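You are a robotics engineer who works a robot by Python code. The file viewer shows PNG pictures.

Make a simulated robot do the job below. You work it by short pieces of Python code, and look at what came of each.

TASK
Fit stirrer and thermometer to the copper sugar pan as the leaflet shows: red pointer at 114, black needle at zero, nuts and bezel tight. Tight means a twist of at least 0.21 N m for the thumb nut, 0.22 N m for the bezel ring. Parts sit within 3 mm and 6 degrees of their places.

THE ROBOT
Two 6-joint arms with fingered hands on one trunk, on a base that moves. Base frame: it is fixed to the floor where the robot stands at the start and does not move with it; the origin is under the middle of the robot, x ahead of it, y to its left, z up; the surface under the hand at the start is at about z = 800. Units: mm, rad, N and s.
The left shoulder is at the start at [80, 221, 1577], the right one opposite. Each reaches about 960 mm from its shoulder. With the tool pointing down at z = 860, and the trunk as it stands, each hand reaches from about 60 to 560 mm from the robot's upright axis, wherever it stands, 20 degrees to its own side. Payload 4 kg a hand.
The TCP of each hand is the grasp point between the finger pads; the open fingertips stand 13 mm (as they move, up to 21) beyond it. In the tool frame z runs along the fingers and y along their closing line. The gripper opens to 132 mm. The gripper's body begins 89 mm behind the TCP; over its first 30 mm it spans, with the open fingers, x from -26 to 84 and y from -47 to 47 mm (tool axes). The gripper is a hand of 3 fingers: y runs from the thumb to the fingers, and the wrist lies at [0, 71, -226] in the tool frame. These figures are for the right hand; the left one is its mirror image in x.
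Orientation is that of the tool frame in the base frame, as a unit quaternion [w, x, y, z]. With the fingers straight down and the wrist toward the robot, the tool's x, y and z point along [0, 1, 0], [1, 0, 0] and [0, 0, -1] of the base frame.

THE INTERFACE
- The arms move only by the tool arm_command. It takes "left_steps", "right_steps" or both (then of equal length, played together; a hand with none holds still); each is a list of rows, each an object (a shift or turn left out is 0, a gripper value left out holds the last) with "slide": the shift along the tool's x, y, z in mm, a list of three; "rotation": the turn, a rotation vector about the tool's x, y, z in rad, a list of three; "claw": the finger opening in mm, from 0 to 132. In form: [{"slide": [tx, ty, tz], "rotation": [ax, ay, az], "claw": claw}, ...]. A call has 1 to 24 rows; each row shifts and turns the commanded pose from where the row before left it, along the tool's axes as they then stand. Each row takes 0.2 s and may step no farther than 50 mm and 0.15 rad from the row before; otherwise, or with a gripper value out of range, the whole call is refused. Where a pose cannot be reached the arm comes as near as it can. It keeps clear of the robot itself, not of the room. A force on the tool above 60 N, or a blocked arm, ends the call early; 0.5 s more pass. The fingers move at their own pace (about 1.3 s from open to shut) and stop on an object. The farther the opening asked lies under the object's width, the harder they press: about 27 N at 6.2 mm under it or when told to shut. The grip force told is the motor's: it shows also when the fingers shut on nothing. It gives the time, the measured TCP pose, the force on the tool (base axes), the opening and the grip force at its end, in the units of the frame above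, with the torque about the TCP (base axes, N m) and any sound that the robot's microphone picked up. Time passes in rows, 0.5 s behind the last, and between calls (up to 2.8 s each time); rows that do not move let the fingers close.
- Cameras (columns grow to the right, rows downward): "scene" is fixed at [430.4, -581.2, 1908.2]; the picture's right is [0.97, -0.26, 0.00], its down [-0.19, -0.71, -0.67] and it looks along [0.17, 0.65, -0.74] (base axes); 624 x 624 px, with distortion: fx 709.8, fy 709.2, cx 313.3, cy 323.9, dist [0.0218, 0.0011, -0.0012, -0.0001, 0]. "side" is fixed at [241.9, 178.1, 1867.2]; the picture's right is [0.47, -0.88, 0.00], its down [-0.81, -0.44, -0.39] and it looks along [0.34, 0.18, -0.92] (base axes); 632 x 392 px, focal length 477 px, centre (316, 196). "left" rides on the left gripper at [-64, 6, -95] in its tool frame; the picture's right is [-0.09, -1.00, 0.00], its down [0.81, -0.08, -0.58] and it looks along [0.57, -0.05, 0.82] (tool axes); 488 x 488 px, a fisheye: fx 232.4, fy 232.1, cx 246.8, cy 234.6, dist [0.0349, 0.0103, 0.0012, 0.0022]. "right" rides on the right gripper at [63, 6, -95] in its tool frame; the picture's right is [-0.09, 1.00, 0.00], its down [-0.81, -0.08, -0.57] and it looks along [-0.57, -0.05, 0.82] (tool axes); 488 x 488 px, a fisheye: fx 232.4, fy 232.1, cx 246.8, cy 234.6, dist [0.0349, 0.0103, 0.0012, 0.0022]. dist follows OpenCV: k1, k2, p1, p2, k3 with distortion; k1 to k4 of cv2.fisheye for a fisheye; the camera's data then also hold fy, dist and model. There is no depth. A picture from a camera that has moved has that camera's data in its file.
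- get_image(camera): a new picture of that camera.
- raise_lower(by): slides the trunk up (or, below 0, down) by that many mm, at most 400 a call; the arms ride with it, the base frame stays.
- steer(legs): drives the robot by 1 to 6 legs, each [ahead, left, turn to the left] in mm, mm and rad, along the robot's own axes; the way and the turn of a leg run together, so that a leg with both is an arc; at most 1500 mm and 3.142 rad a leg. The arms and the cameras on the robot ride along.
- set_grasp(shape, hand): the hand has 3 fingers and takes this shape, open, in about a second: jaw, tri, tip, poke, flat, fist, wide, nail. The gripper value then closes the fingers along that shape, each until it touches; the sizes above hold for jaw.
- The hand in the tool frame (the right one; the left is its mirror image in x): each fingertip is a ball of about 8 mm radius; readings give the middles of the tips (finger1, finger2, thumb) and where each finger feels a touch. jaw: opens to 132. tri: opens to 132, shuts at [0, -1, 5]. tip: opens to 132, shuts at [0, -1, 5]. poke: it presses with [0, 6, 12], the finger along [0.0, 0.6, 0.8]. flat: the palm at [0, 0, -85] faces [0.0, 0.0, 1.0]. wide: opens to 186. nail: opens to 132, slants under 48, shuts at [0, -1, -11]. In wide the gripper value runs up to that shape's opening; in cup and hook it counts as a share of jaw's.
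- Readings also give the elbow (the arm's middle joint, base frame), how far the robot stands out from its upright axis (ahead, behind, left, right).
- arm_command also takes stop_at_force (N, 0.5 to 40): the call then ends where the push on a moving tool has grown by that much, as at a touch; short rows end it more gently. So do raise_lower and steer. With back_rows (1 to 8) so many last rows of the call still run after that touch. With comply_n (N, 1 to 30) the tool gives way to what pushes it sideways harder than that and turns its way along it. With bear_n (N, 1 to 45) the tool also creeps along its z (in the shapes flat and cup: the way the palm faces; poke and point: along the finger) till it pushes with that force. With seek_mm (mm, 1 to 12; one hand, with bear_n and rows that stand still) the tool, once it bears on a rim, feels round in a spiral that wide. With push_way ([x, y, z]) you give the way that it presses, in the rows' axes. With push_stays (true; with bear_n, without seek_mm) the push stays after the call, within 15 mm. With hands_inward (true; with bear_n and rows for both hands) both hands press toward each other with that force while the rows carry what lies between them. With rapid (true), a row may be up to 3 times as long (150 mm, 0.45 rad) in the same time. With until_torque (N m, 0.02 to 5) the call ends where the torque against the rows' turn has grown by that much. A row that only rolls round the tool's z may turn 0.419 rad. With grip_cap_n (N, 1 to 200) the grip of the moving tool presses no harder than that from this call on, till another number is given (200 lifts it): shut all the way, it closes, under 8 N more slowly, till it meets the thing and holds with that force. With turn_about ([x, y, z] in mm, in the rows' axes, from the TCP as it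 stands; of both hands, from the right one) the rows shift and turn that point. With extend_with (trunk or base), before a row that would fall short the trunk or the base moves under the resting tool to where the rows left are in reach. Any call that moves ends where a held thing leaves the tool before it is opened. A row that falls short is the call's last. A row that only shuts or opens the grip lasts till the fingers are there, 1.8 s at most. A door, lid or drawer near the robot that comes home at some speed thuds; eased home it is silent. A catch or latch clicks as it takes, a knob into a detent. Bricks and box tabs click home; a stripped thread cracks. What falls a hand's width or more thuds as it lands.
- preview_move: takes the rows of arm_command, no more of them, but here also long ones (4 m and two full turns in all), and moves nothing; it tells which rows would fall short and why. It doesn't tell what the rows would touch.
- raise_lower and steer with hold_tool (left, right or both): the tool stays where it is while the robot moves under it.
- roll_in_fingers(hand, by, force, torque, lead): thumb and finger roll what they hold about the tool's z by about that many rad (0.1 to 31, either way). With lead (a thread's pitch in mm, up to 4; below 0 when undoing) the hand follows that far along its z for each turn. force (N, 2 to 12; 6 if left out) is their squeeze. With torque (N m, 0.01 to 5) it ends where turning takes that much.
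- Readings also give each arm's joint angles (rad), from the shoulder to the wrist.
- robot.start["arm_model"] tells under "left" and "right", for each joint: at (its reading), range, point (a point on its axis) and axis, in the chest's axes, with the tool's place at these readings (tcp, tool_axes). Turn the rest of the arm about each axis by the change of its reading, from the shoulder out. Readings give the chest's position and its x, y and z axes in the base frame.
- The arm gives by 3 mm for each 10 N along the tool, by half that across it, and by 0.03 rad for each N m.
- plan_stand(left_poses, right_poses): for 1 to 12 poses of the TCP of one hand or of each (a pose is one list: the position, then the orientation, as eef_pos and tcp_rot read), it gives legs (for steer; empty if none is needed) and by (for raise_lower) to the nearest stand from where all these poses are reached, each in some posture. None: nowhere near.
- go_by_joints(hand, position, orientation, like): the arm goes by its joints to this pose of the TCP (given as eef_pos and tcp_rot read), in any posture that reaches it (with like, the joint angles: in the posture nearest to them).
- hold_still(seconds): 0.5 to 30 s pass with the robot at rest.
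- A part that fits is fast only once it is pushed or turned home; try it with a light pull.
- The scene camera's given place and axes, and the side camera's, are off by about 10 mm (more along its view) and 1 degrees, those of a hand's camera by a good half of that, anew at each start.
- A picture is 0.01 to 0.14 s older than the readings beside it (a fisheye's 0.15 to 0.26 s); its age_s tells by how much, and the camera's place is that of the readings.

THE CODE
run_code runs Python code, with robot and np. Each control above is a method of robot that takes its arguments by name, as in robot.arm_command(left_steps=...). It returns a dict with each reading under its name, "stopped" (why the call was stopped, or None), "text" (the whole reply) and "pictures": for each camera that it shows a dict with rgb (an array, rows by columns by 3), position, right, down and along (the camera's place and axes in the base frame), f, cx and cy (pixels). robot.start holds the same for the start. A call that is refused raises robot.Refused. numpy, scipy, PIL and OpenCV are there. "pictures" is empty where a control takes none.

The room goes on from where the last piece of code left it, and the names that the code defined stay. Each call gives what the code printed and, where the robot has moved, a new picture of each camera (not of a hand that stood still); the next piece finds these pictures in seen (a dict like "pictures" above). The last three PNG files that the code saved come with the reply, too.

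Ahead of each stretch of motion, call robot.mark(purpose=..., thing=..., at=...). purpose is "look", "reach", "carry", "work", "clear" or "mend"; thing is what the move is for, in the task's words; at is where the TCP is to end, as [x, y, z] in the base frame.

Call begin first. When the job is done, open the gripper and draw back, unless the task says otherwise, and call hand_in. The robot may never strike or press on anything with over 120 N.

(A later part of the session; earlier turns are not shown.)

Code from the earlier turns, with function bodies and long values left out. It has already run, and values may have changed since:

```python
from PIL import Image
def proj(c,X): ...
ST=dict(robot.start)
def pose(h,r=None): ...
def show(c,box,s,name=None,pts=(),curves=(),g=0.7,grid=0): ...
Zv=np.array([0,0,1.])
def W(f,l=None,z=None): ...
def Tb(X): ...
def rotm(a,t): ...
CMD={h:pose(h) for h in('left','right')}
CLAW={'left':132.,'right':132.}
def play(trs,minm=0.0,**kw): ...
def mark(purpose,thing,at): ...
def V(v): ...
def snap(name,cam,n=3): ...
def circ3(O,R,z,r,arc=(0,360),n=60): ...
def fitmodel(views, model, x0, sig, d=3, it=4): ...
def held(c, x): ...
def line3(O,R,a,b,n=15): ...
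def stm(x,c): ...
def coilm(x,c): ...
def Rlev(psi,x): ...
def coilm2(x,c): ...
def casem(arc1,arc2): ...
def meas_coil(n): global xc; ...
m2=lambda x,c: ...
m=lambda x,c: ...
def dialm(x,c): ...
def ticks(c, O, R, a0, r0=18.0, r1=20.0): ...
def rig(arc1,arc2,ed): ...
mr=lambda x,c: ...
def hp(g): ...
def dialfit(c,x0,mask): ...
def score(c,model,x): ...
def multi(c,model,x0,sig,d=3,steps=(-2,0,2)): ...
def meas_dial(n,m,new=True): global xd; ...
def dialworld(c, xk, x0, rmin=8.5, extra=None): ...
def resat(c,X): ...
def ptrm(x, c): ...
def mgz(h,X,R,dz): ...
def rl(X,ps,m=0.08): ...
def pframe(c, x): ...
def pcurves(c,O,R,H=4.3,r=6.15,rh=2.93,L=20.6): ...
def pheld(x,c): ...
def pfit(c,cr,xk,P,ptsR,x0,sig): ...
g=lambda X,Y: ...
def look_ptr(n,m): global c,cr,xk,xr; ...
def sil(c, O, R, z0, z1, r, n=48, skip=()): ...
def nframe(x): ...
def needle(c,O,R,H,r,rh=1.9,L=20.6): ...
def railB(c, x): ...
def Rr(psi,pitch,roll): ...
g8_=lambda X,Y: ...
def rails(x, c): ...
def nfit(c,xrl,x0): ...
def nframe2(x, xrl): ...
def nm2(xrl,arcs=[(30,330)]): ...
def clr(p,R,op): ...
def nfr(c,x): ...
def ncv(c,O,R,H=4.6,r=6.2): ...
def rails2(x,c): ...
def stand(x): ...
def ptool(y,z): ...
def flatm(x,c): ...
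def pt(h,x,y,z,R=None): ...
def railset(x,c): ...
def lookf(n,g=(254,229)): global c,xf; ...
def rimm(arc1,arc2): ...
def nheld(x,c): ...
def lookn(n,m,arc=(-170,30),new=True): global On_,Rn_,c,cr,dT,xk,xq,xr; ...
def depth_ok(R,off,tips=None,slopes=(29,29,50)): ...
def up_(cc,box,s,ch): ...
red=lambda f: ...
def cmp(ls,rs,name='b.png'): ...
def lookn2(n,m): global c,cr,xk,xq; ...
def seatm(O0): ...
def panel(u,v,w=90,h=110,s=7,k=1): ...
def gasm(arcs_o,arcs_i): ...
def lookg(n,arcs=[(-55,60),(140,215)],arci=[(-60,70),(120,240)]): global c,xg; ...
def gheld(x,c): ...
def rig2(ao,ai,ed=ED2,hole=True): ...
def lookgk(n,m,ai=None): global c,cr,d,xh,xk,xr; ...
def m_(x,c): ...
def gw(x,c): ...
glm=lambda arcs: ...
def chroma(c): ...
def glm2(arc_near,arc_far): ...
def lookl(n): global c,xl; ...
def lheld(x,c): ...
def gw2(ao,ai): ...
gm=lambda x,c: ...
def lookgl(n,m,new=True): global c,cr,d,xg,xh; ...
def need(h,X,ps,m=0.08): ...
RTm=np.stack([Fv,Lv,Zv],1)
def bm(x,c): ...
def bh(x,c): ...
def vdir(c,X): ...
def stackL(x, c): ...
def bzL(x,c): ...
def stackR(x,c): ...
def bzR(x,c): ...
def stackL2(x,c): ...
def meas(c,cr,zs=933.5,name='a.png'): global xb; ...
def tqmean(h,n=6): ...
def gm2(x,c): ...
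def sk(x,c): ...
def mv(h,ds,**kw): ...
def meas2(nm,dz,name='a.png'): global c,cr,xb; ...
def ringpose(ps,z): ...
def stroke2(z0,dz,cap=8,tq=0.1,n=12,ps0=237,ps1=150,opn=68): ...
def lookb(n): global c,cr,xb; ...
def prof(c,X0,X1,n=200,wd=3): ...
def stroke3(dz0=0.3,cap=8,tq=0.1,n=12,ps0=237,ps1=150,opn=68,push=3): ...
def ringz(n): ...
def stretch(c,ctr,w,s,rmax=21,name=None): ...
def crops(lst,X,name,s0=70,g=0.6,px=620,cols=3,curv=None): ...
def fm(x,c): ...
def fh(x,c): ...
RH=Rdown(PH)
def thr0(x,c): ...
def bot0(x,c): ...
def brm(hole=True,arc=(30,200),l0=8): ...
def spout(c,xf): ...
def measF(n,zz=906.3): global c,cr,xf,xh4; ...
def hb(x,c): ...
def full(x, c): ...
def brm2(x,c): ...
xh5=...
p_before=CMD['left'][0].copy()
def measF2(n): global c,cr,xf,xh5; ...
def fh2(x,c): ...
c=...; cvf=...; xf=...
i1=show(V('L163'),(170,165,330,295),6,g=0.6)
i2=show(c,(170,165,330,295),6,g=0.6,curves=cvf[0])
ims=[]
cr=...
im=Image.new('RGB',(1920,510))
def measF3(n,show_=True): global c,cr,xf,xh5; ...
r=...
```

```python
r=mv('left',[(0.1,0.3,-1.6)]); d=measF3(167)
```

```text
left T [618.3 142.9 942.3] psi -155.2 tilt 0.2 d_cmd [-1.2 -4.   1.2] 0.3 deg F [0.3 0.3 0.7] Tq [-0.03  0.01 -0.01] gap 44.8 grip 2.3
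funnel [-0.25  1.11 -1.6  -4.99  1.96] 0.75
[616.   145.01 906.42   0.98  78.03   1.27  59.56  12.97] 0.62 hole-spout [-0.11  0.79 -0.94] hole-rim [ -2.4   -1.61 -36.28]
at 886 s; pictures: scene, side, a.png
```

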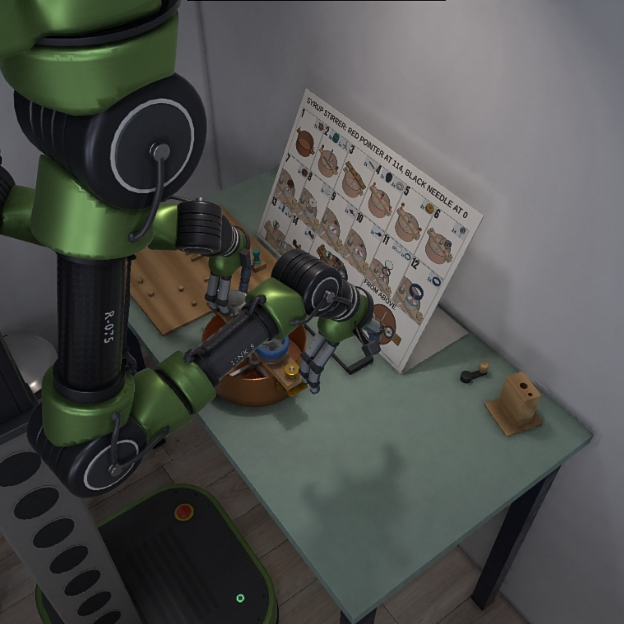

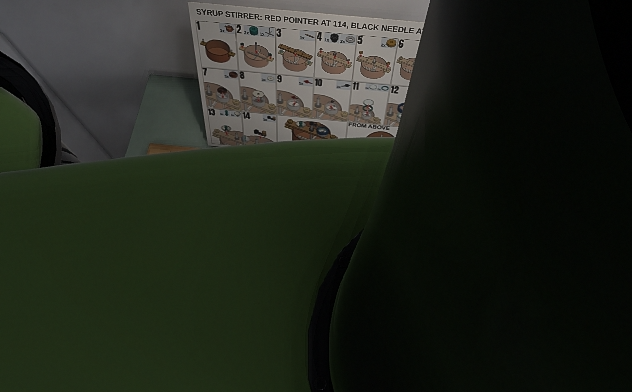

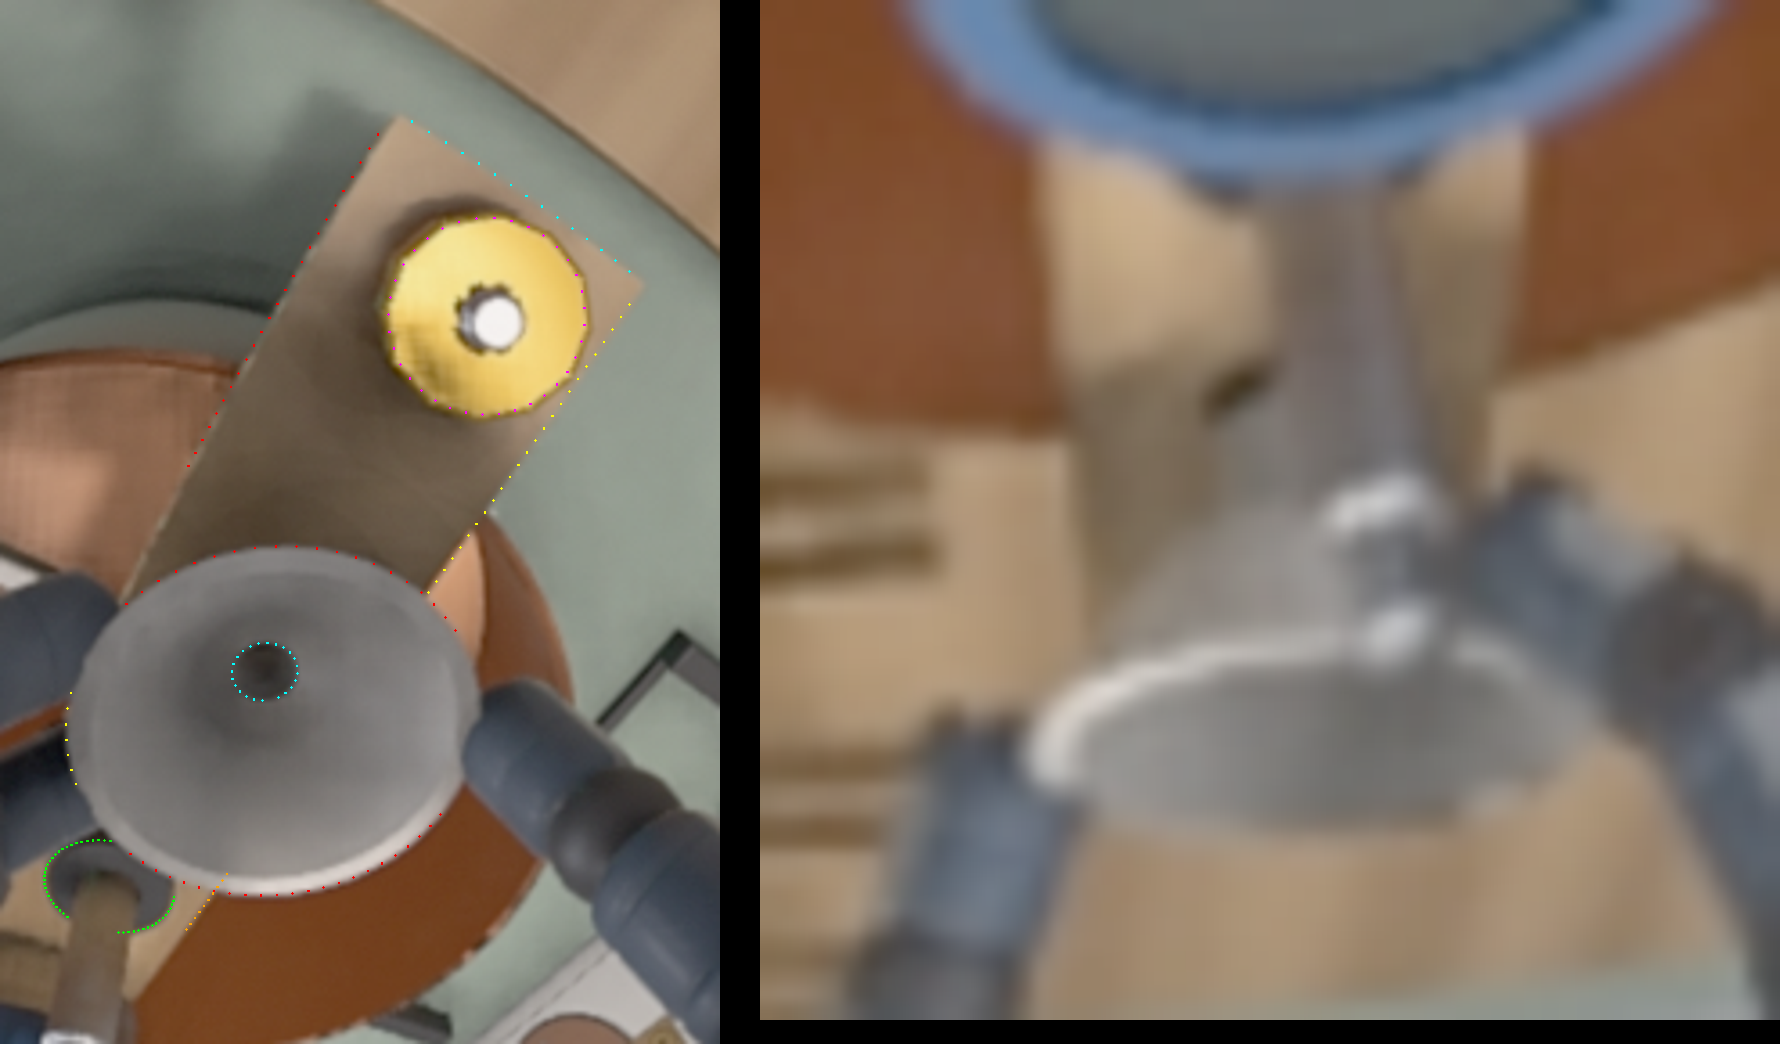

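```python
r=mv('left',[(0,0.5,-0.3),(0,0,-1.7)]); print(r.get('left_touch')); d=measF3(168)
```

```text
left T [619.2 145.1 939.2] psi -155.2 tilt 0.2 d_cmd [-0.3 -2.3  0.1] 0.3 deg F [-0.8  0.1 -0.4] Tq [ 0.03 -0.01 -0.02] gap 44.4 grip 0.7
[[-7.8, 24.7, 1.9], [9.0, 24.3, 2.6], [-0.7, -23.6, 2.0]]
funnel [-0.23  1.17 -1.6  -5.69 -0.48] 0.72
[616.32 144.54 905.88   1.04  78.2    1.31  59.76  12.98] 0.61 hole-spout [ 1.28 -1.31  0.51] hole-rim [ -2.03  -2.53 -34.81]
at 887 s; pictures: scene, side, a.png
```

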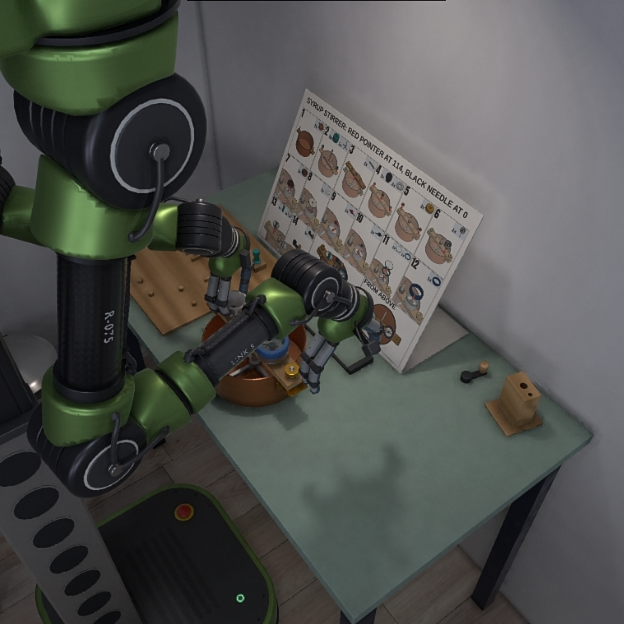

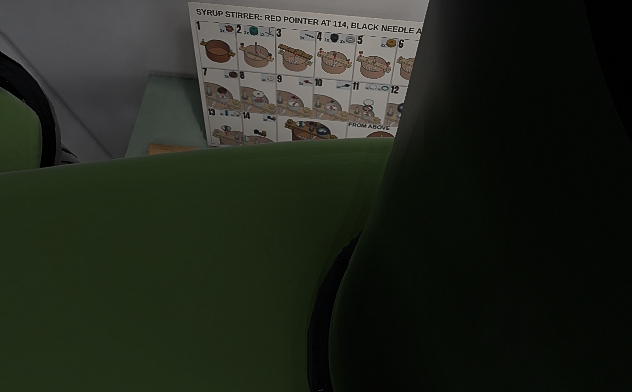

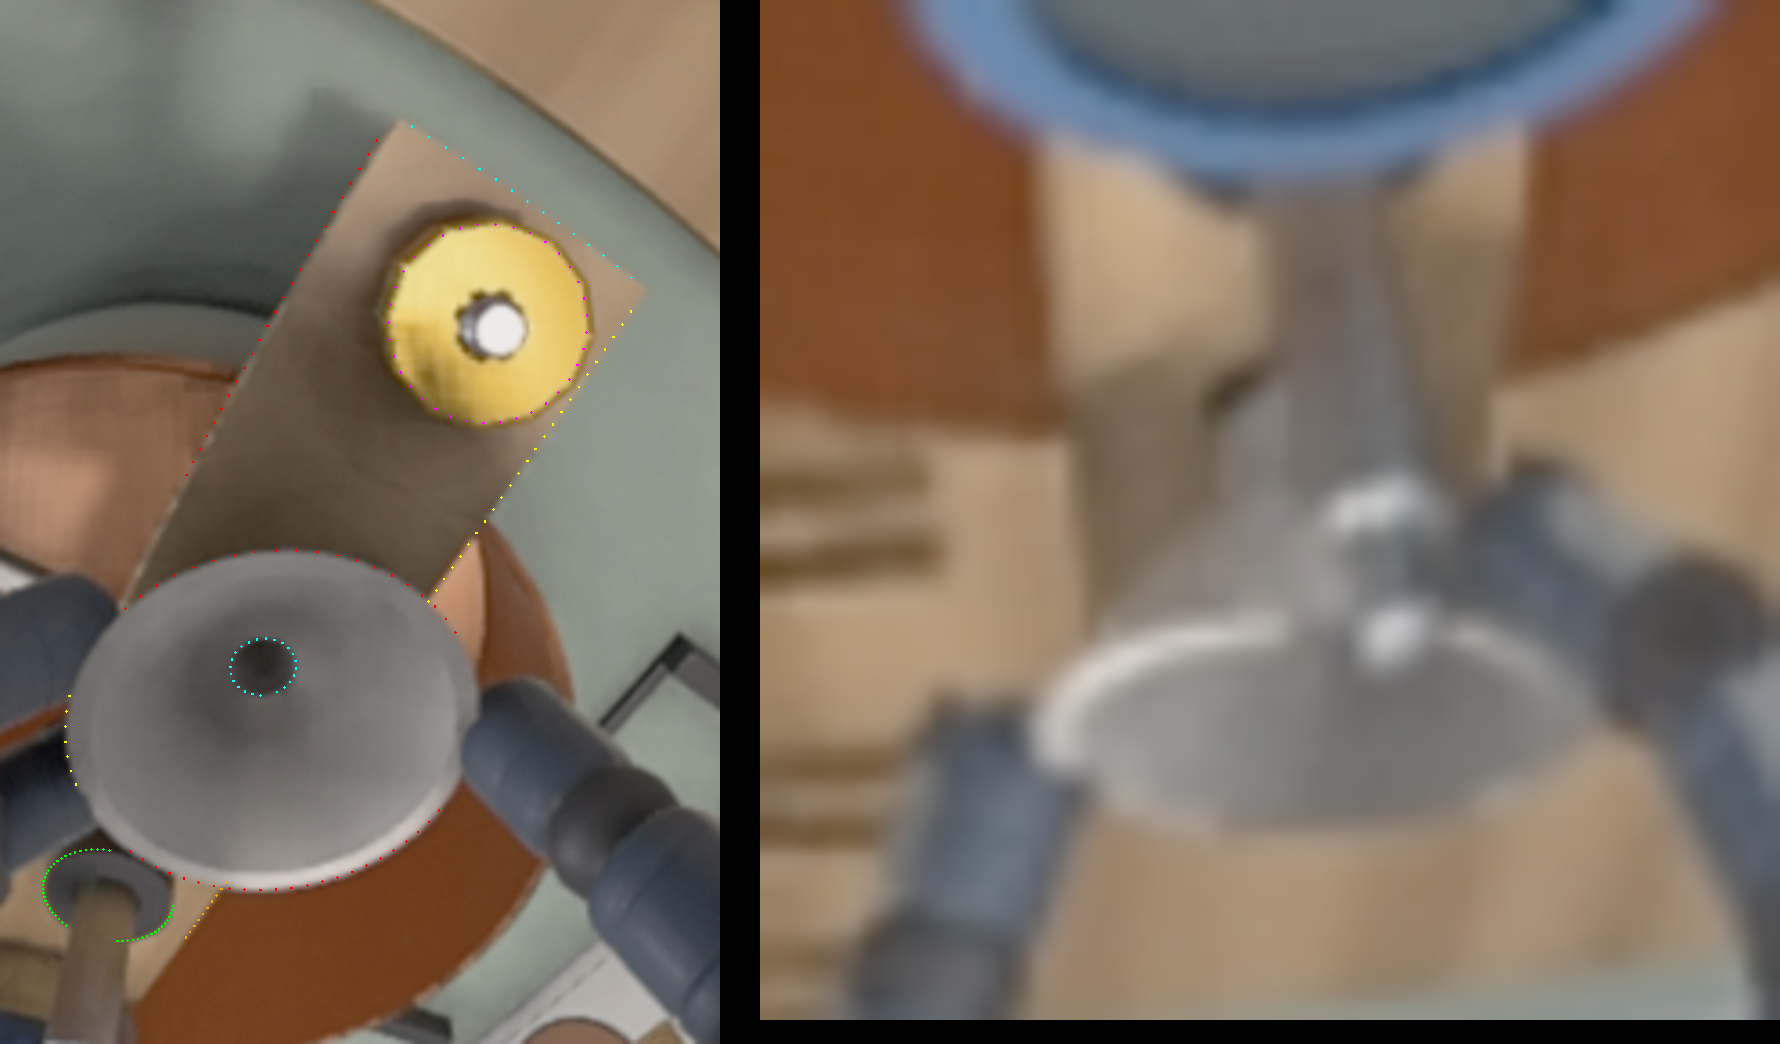

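```python
c0=V('R73')
def brR(x,c):
    O=W((x[0],140,x[1])); B=RTm@rotm(Zv,np.radians(x[2])); return [line3(O,B,(22,-35,0),(22,5,0),25),line3(O,B,(-22,-35,0),(-22,5,0),25),line3(O,B,(22,-205,0),(22,-165,0),25),line3(O,B,(-22,-205,0),(-22,-165,0),25)]
xR,sd,cvR=fitmodel([c0],brR,[615.5,905.3,0.6],[2,1.5,1],d=2,it=5); print(xR.round(2),sd.round(2))
def holeR(x,c): return [circ3(W((xR[0]-np.sin(np.radians(xR[2]))*(x[0]-140),x[0],xR[1])),RTm,0,8.05,(-80,80),36)]
xl,sd,cvh=fitmodel([c0],holeR,[140],[5],d=2,it=5); print(xl,sd)
HR=np.array([xR[0]-np.sin(np.radians(xR[2]))*(xl[0]-140),xl[0],xR[1]]); print('hole in right frame',HR.round(2))
ims=[]
for n,rel_ in (('163',None),('167',(2.4,1.61,36.28)),('168',(2.03,2.53,34.81))):
    c_=V('L'+n); cr_=V('R_'+n)
    xf_={'163':[-0.14,0.39,2.06,0.4,1.14],'167':[-0.25,1.11,-1.6,-4.99,1.96],'168':[-0.23,1.17,-1.6,-5.69,-0.48]}[n]
    O_,R_=held(c_,np.array(xf_)); rel_=np.array(rel_) if rel_ else Tb(O_)-[616.51,146.35,908.24]
    def rimR(x,c):
        P,Tn=circ3(W(x[:3]),R_,0,27.1,(0,355),72); a_=np.degrees(np.arctan2(*Tb(P-W(x[:3]))[:,1::-1].T))%360; m=(a_>25)&(a_<165)|(a_>315)|(a_<5); return [(P[m],Tn[m])]
    x,sd,cv=fitmodel([cr_],rimR,HR+rel_,[2,.01,2],d=2,it=5); print(n,'left says',rel_.round(2),'right says',(x-HR).round(2),sd.round(2))
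    u,v=proj(cr_,W((617,140,922))[None])[0]
    sp=[proj(cr_,circ3(W(HR+rel_),R_,z_,r_,(0,350),30)[0]) for z_,r_ in((35.5,7.5),)]
    ims.append(show(cr_,(u-22,v-16,u+22,v+22),15,g=0.6,curves=cv[0]+sp+cvh[0]))
im=Image.new('RGB',(1980,570))
for i,a_ in enumerate(ims): im.paste(a_,(i*660,0))
im.save('a.png')
```

```text
[614.66 907.93   1.13] [0.18 0.66 0.06]
[134.37] [0.72]
hole in right frame [614.77 134.37 907.93]
163 left says [-1.51  0.22 35.81] right says [-3.08  0.22 36.47] [0.34 0.01 0.23]
167 left says [ 2.4   1.61 36.28] right says [ 1.66  1.61 37.18] [0.32 0.01 0.22]
168 left says [ 2.03  2.53 34.81] right says [ 1.25  2.53 35.44] [0.32 0.01 0.22]
at 887 s; pictures: a.png
```

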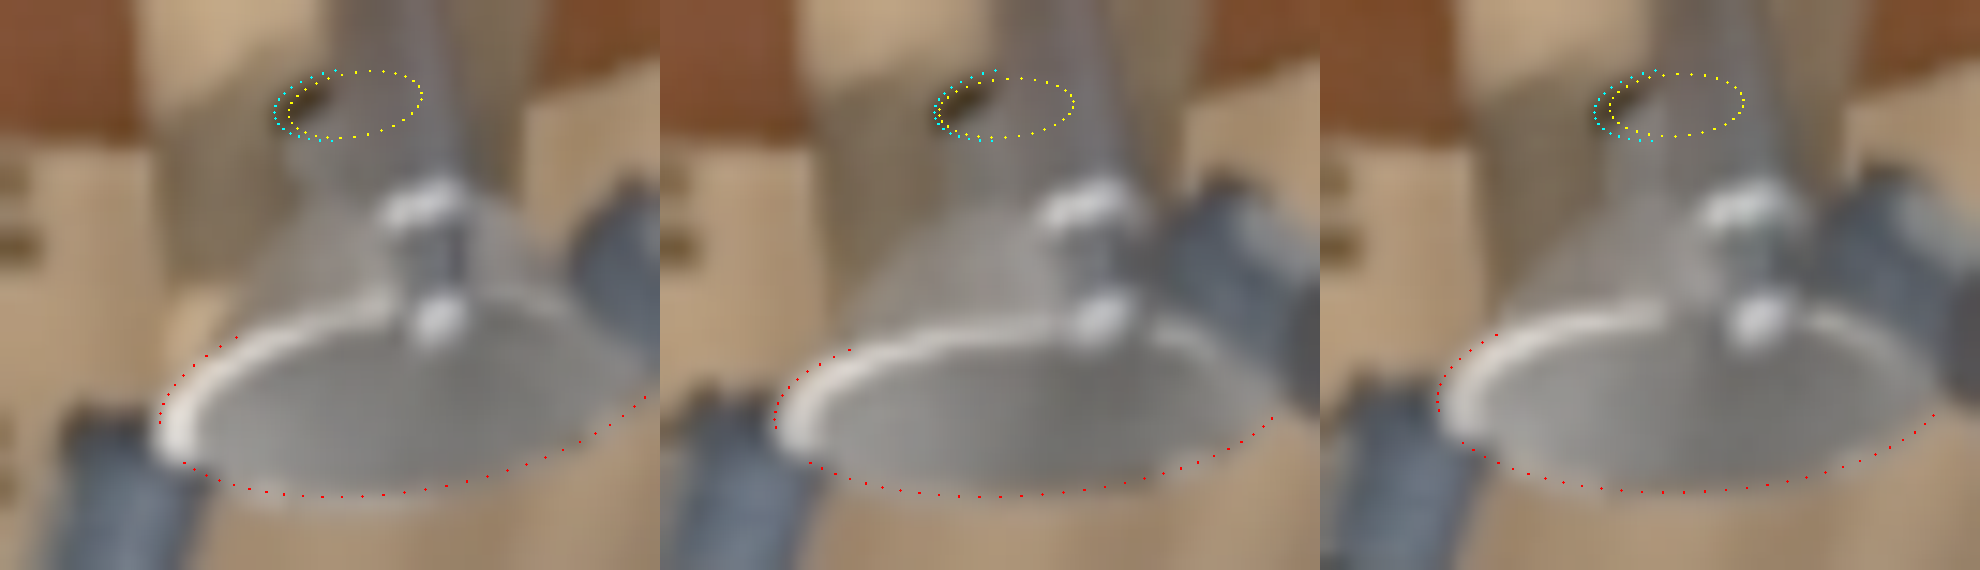

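```python
r=mv('left',[(0,0,1.3),(0.7,-1.0,0),(0.6,-0.8,-0.2)]); print(ST['left_fingertips'],r.get('left_touch')); d=measF3(169)
```

```text
left T [620.2 141.4 940.8] psi -155.2 tilt 0.2 d_cmd [-0.6 -4.2  0.6] 0.3 deg F [ 0.5 -0.1 -0.2] Tq [-0.    0.02  0.  ] gap 44.4 grip 0.4
[[-11.8, 30.0, 4.9], [12.0, 29.6, 4.7], [0.7, -32.0, 4.2]] [[-7.6, 24.6, 1.7], [9.2, 24.1, 2.1], [0.0, -24.0, 2.8]]
funnel [-0.19  1.18 -1.54 -5.75 -0.54] 0.73
[616.84 144.77 906.14   0.97  78.11   1.14  59.76  12.98] 0.62 hole-spout [ 0.54  0.73 -0.27] hole-rim [ -2.82  -0.47 -35.59]
at 888 s; pictures: scene, side, a.png
```

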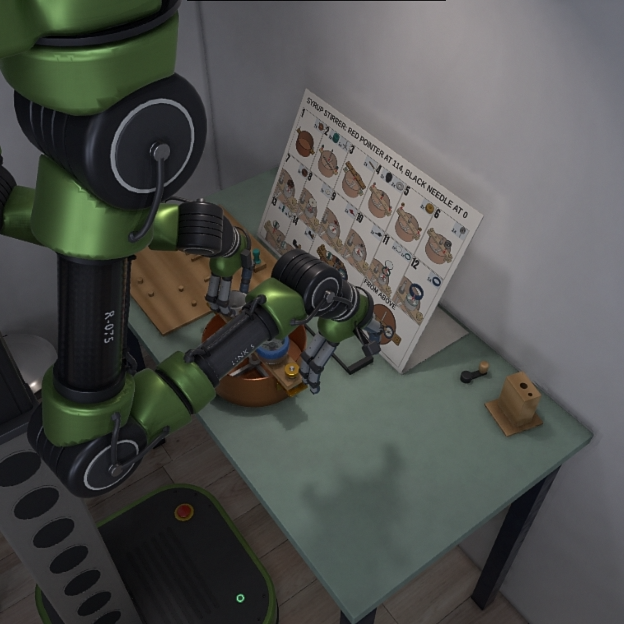

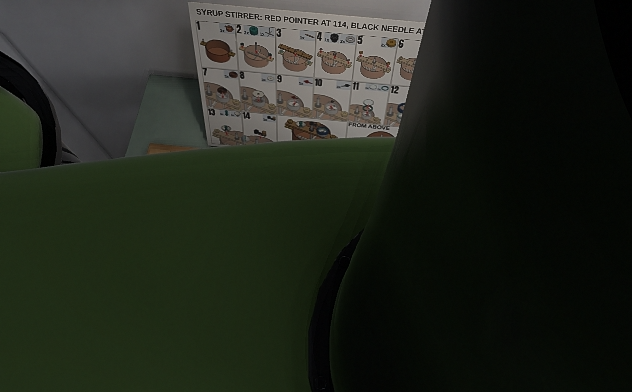

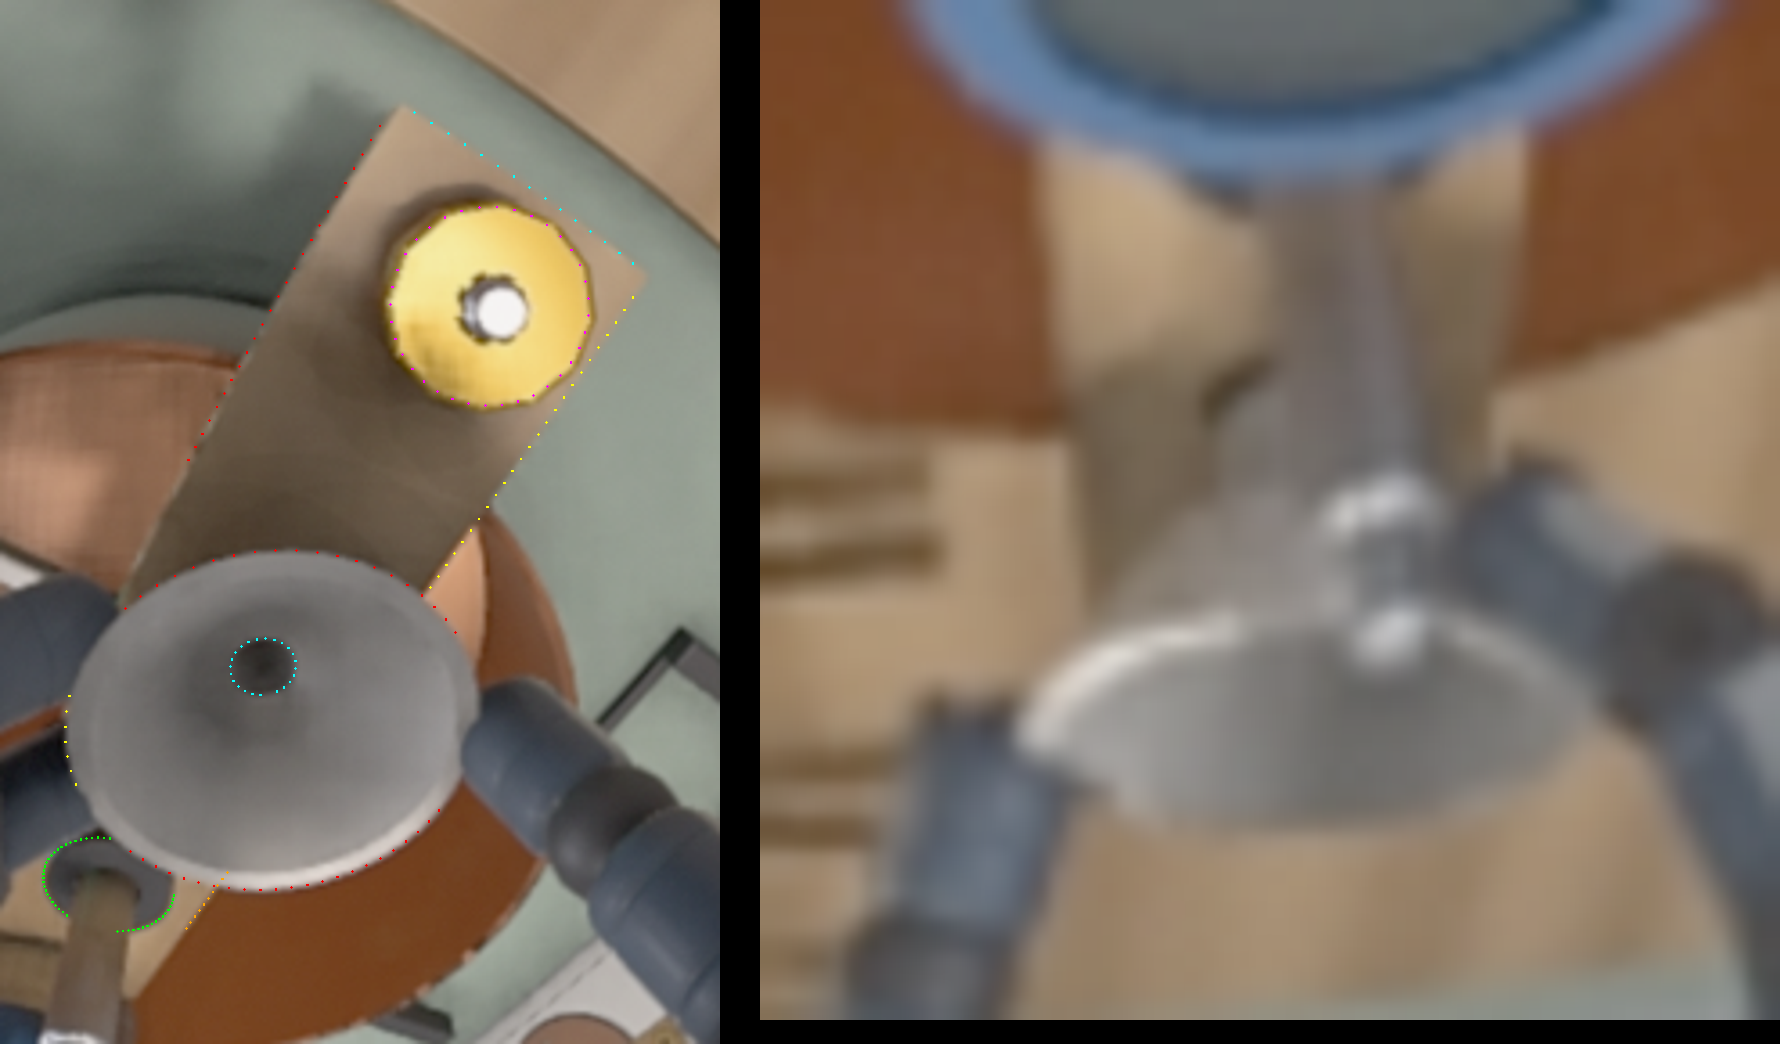

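```python
r=mv('left',[(0.5,0,-0.3),(0,0,-1.9)]); print(r.get('left_touch')); d=measF3(170)
```

```text
left T [620.7 143.5 938.4] psi -155.2 tilt 0.2 d_cmd [-0.6 -2.   0.4] 0.3 deg F [0.7 0.3 0.1] Tq [-0.02 -0.   -0.01] gap 44.4 grip 1.3
[[-8.2, 25.5, 1.9], [8.9, 23.7, 1.9], [-0.4, -23.9, 3.0]]
funnel [-0.28  1.21 -1.67 -5.56 -0.68] 0.71
[616.58 145.58 905.84   0.98  78.26   1.18  59.78  12.96] 0.62 hole-spout [-0.23  1.35  1.5 ] hole-rim [ -3.52   0.27 -33.83]
at 889 s; pictures: scene, side, a.png
```

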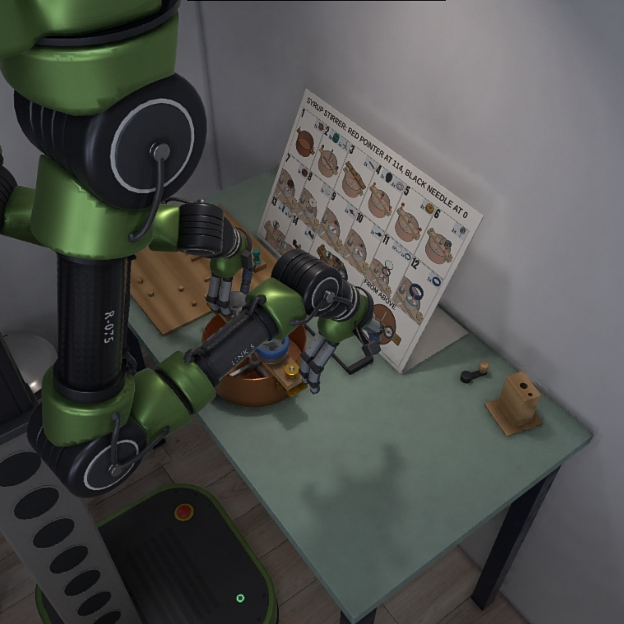

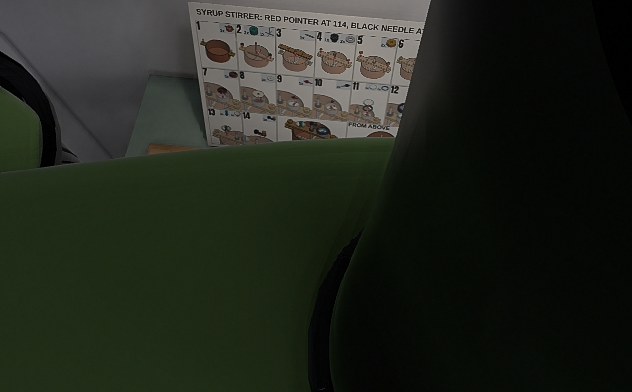

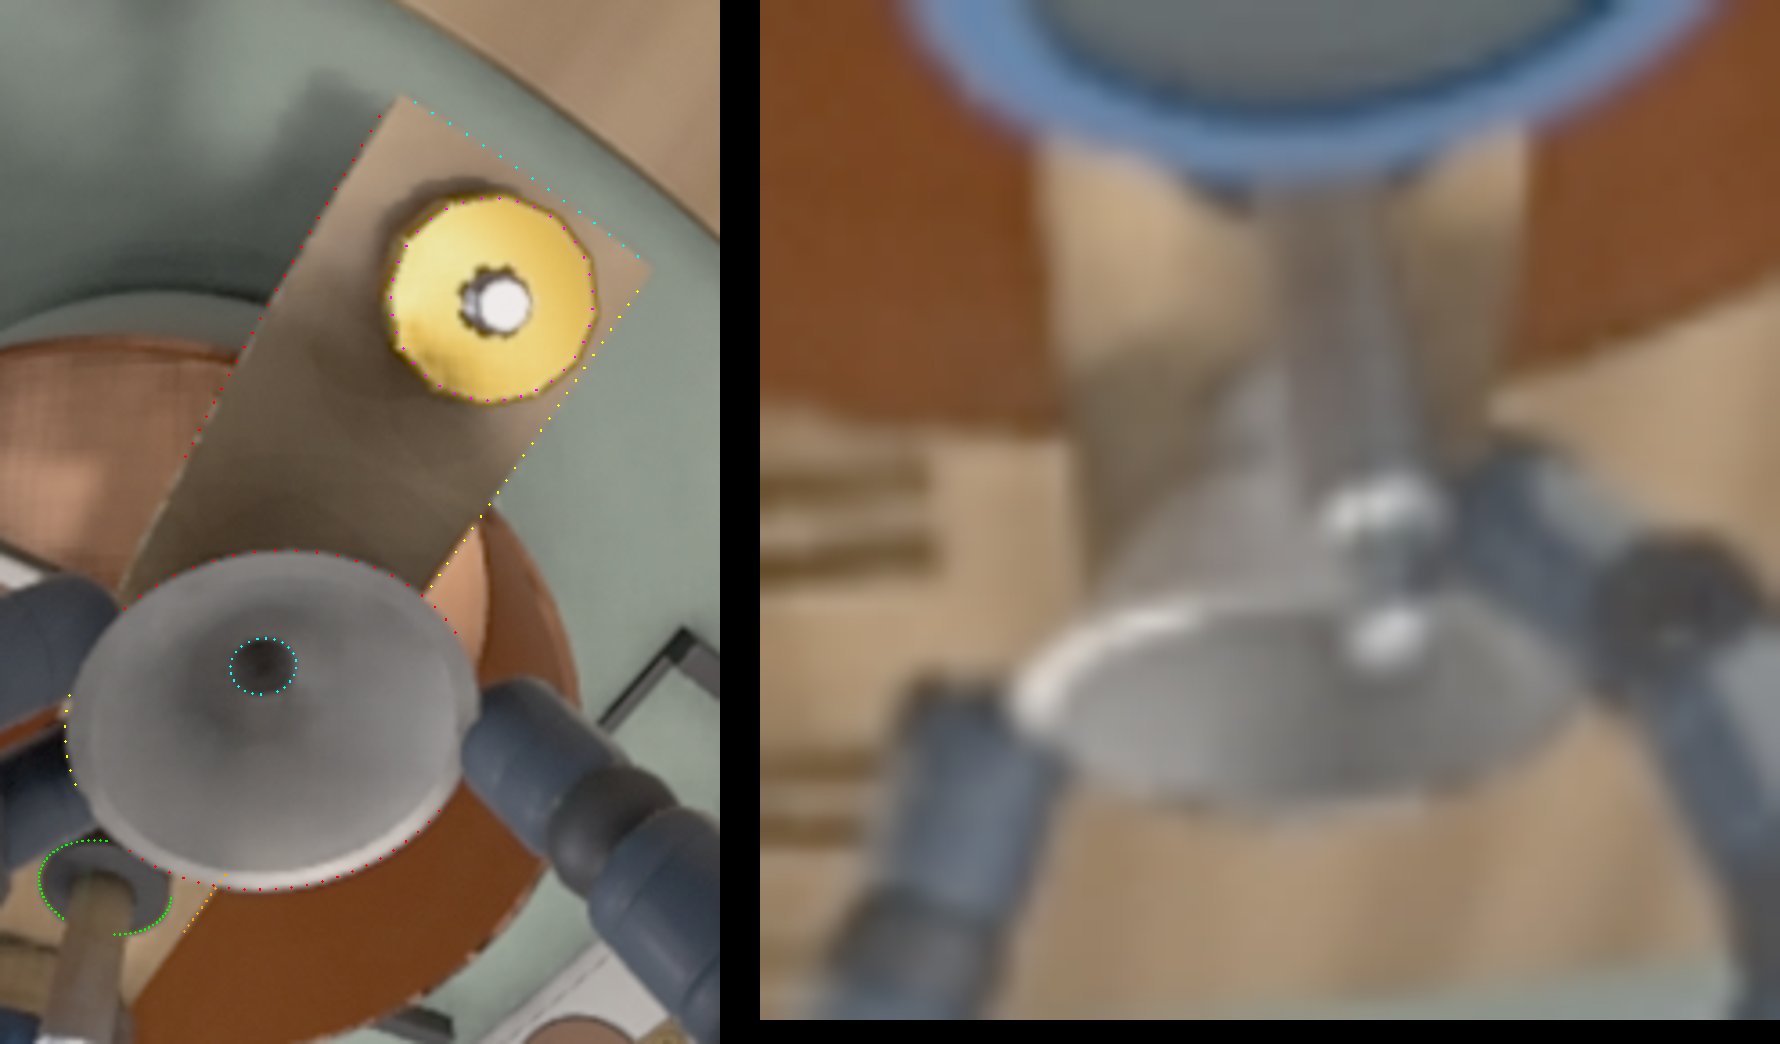

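```python
mark('carry','funnel',CMD['left'][0]+W((-3,0,-10)))
r=mv('left',[(-0.3,0.1,-1.5),(-0.4,0,-1.5),(-0.5,0,-1.5),(-0.6,0,-1.5),(-0.6,0,-1.3)],stop_at_force=2.5); print(r.get('left_touch')); d=measF3(171)
```

```text
left T [619.6 142.3 931.9] psi -155.2 tilt 0.2 d_cmd [ 0.7 -3.3  1.2] 0.3 deg F [-0.8 -0.6  0.3] Tq [-0.01 -0.02  0.  ] gap 43.1 grip 0.4
[None, [7.7, 24.5, 2.2], [-0.1, -25.3, -1.2]]
funnel [-0.4   0.97 -3.1  -1.73  1.12] 0.77
[615.73 145.42 905.96   1.05  78.26   1.3   59.9   12.93] 0.63 hole-spout [-1.47  0.89  7.63] hole-rim [ -2.14  -0.19 -27.85]
at 891 s; pictures: scene, left, side, a.png
```

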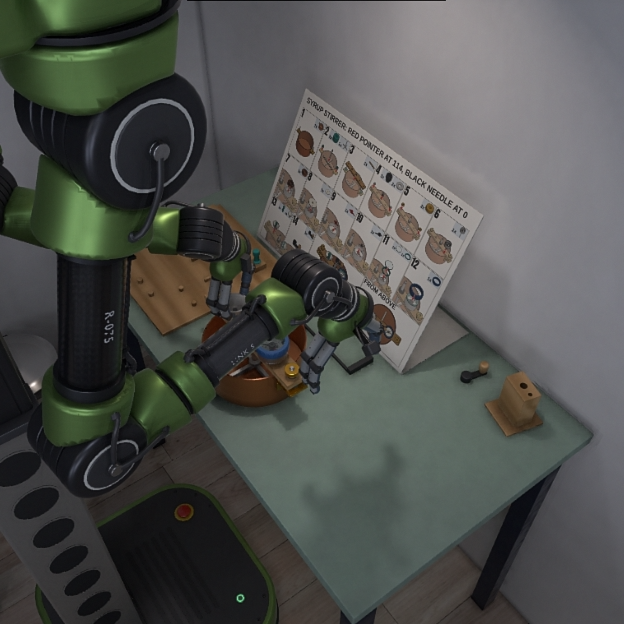

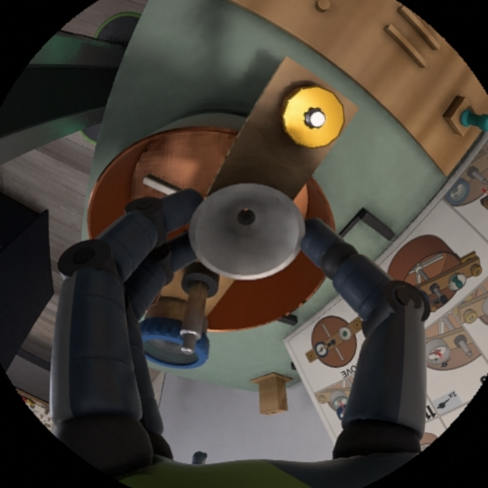

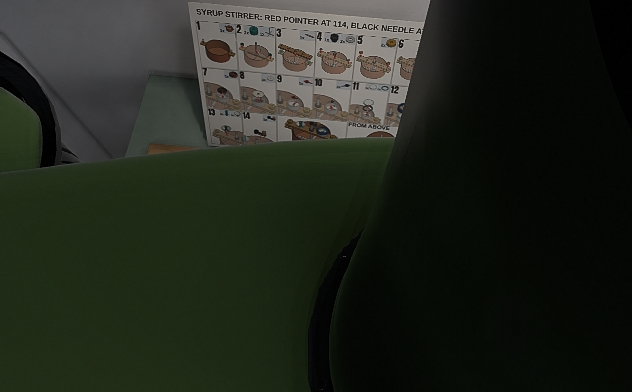

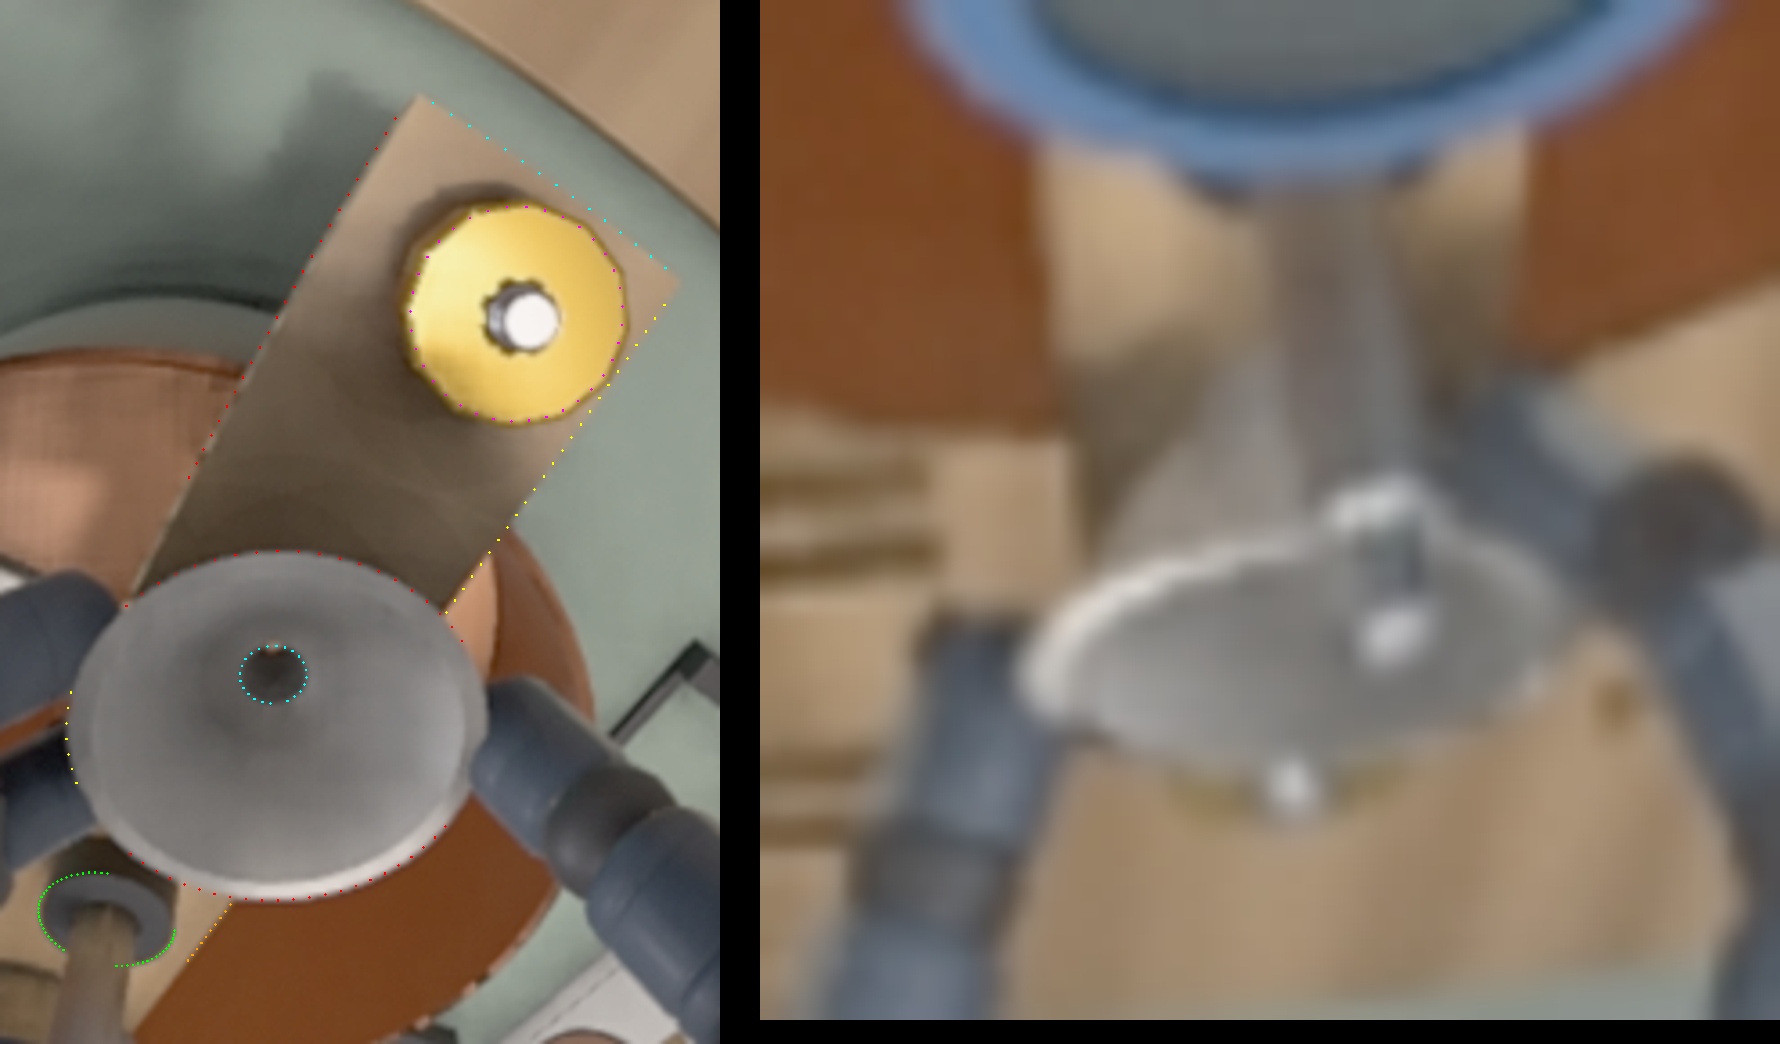

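```python
mark('clear','funnel',CMD['left'][0]+Zv*45)
p,R=CMD['left']; r=play({'left':[(p+W((-0.8,0,0)),R,52),(p+W((-1.3,0,0)),R,62)]}); xf=np.array([-0.4,0.5,-2,0,0]); d=measF3(172)
```

```text
left T [618.  143.2 932. ] psi -155.2 tilt 0.2 d_cmd [ 0.4 -2.5  1.3] 0.3 deg F [-0.7 -0.1 -0.9] Tq [-0.02  0.03  0.  ] gap 61.2 grip 0.1
funnel [-0.48  0.78  5.86  0.01  0.47] 0.68
[615.25 145.37 906.64   1.11  78.23   1.42  59.76  12.93] 0.62 hole-spout [-1.59 -0.14 17.3 ] hole-rim [ -1.45  -0.4  -18.2 ]
at 892 s; pictures: scene, left, side, a.png
```

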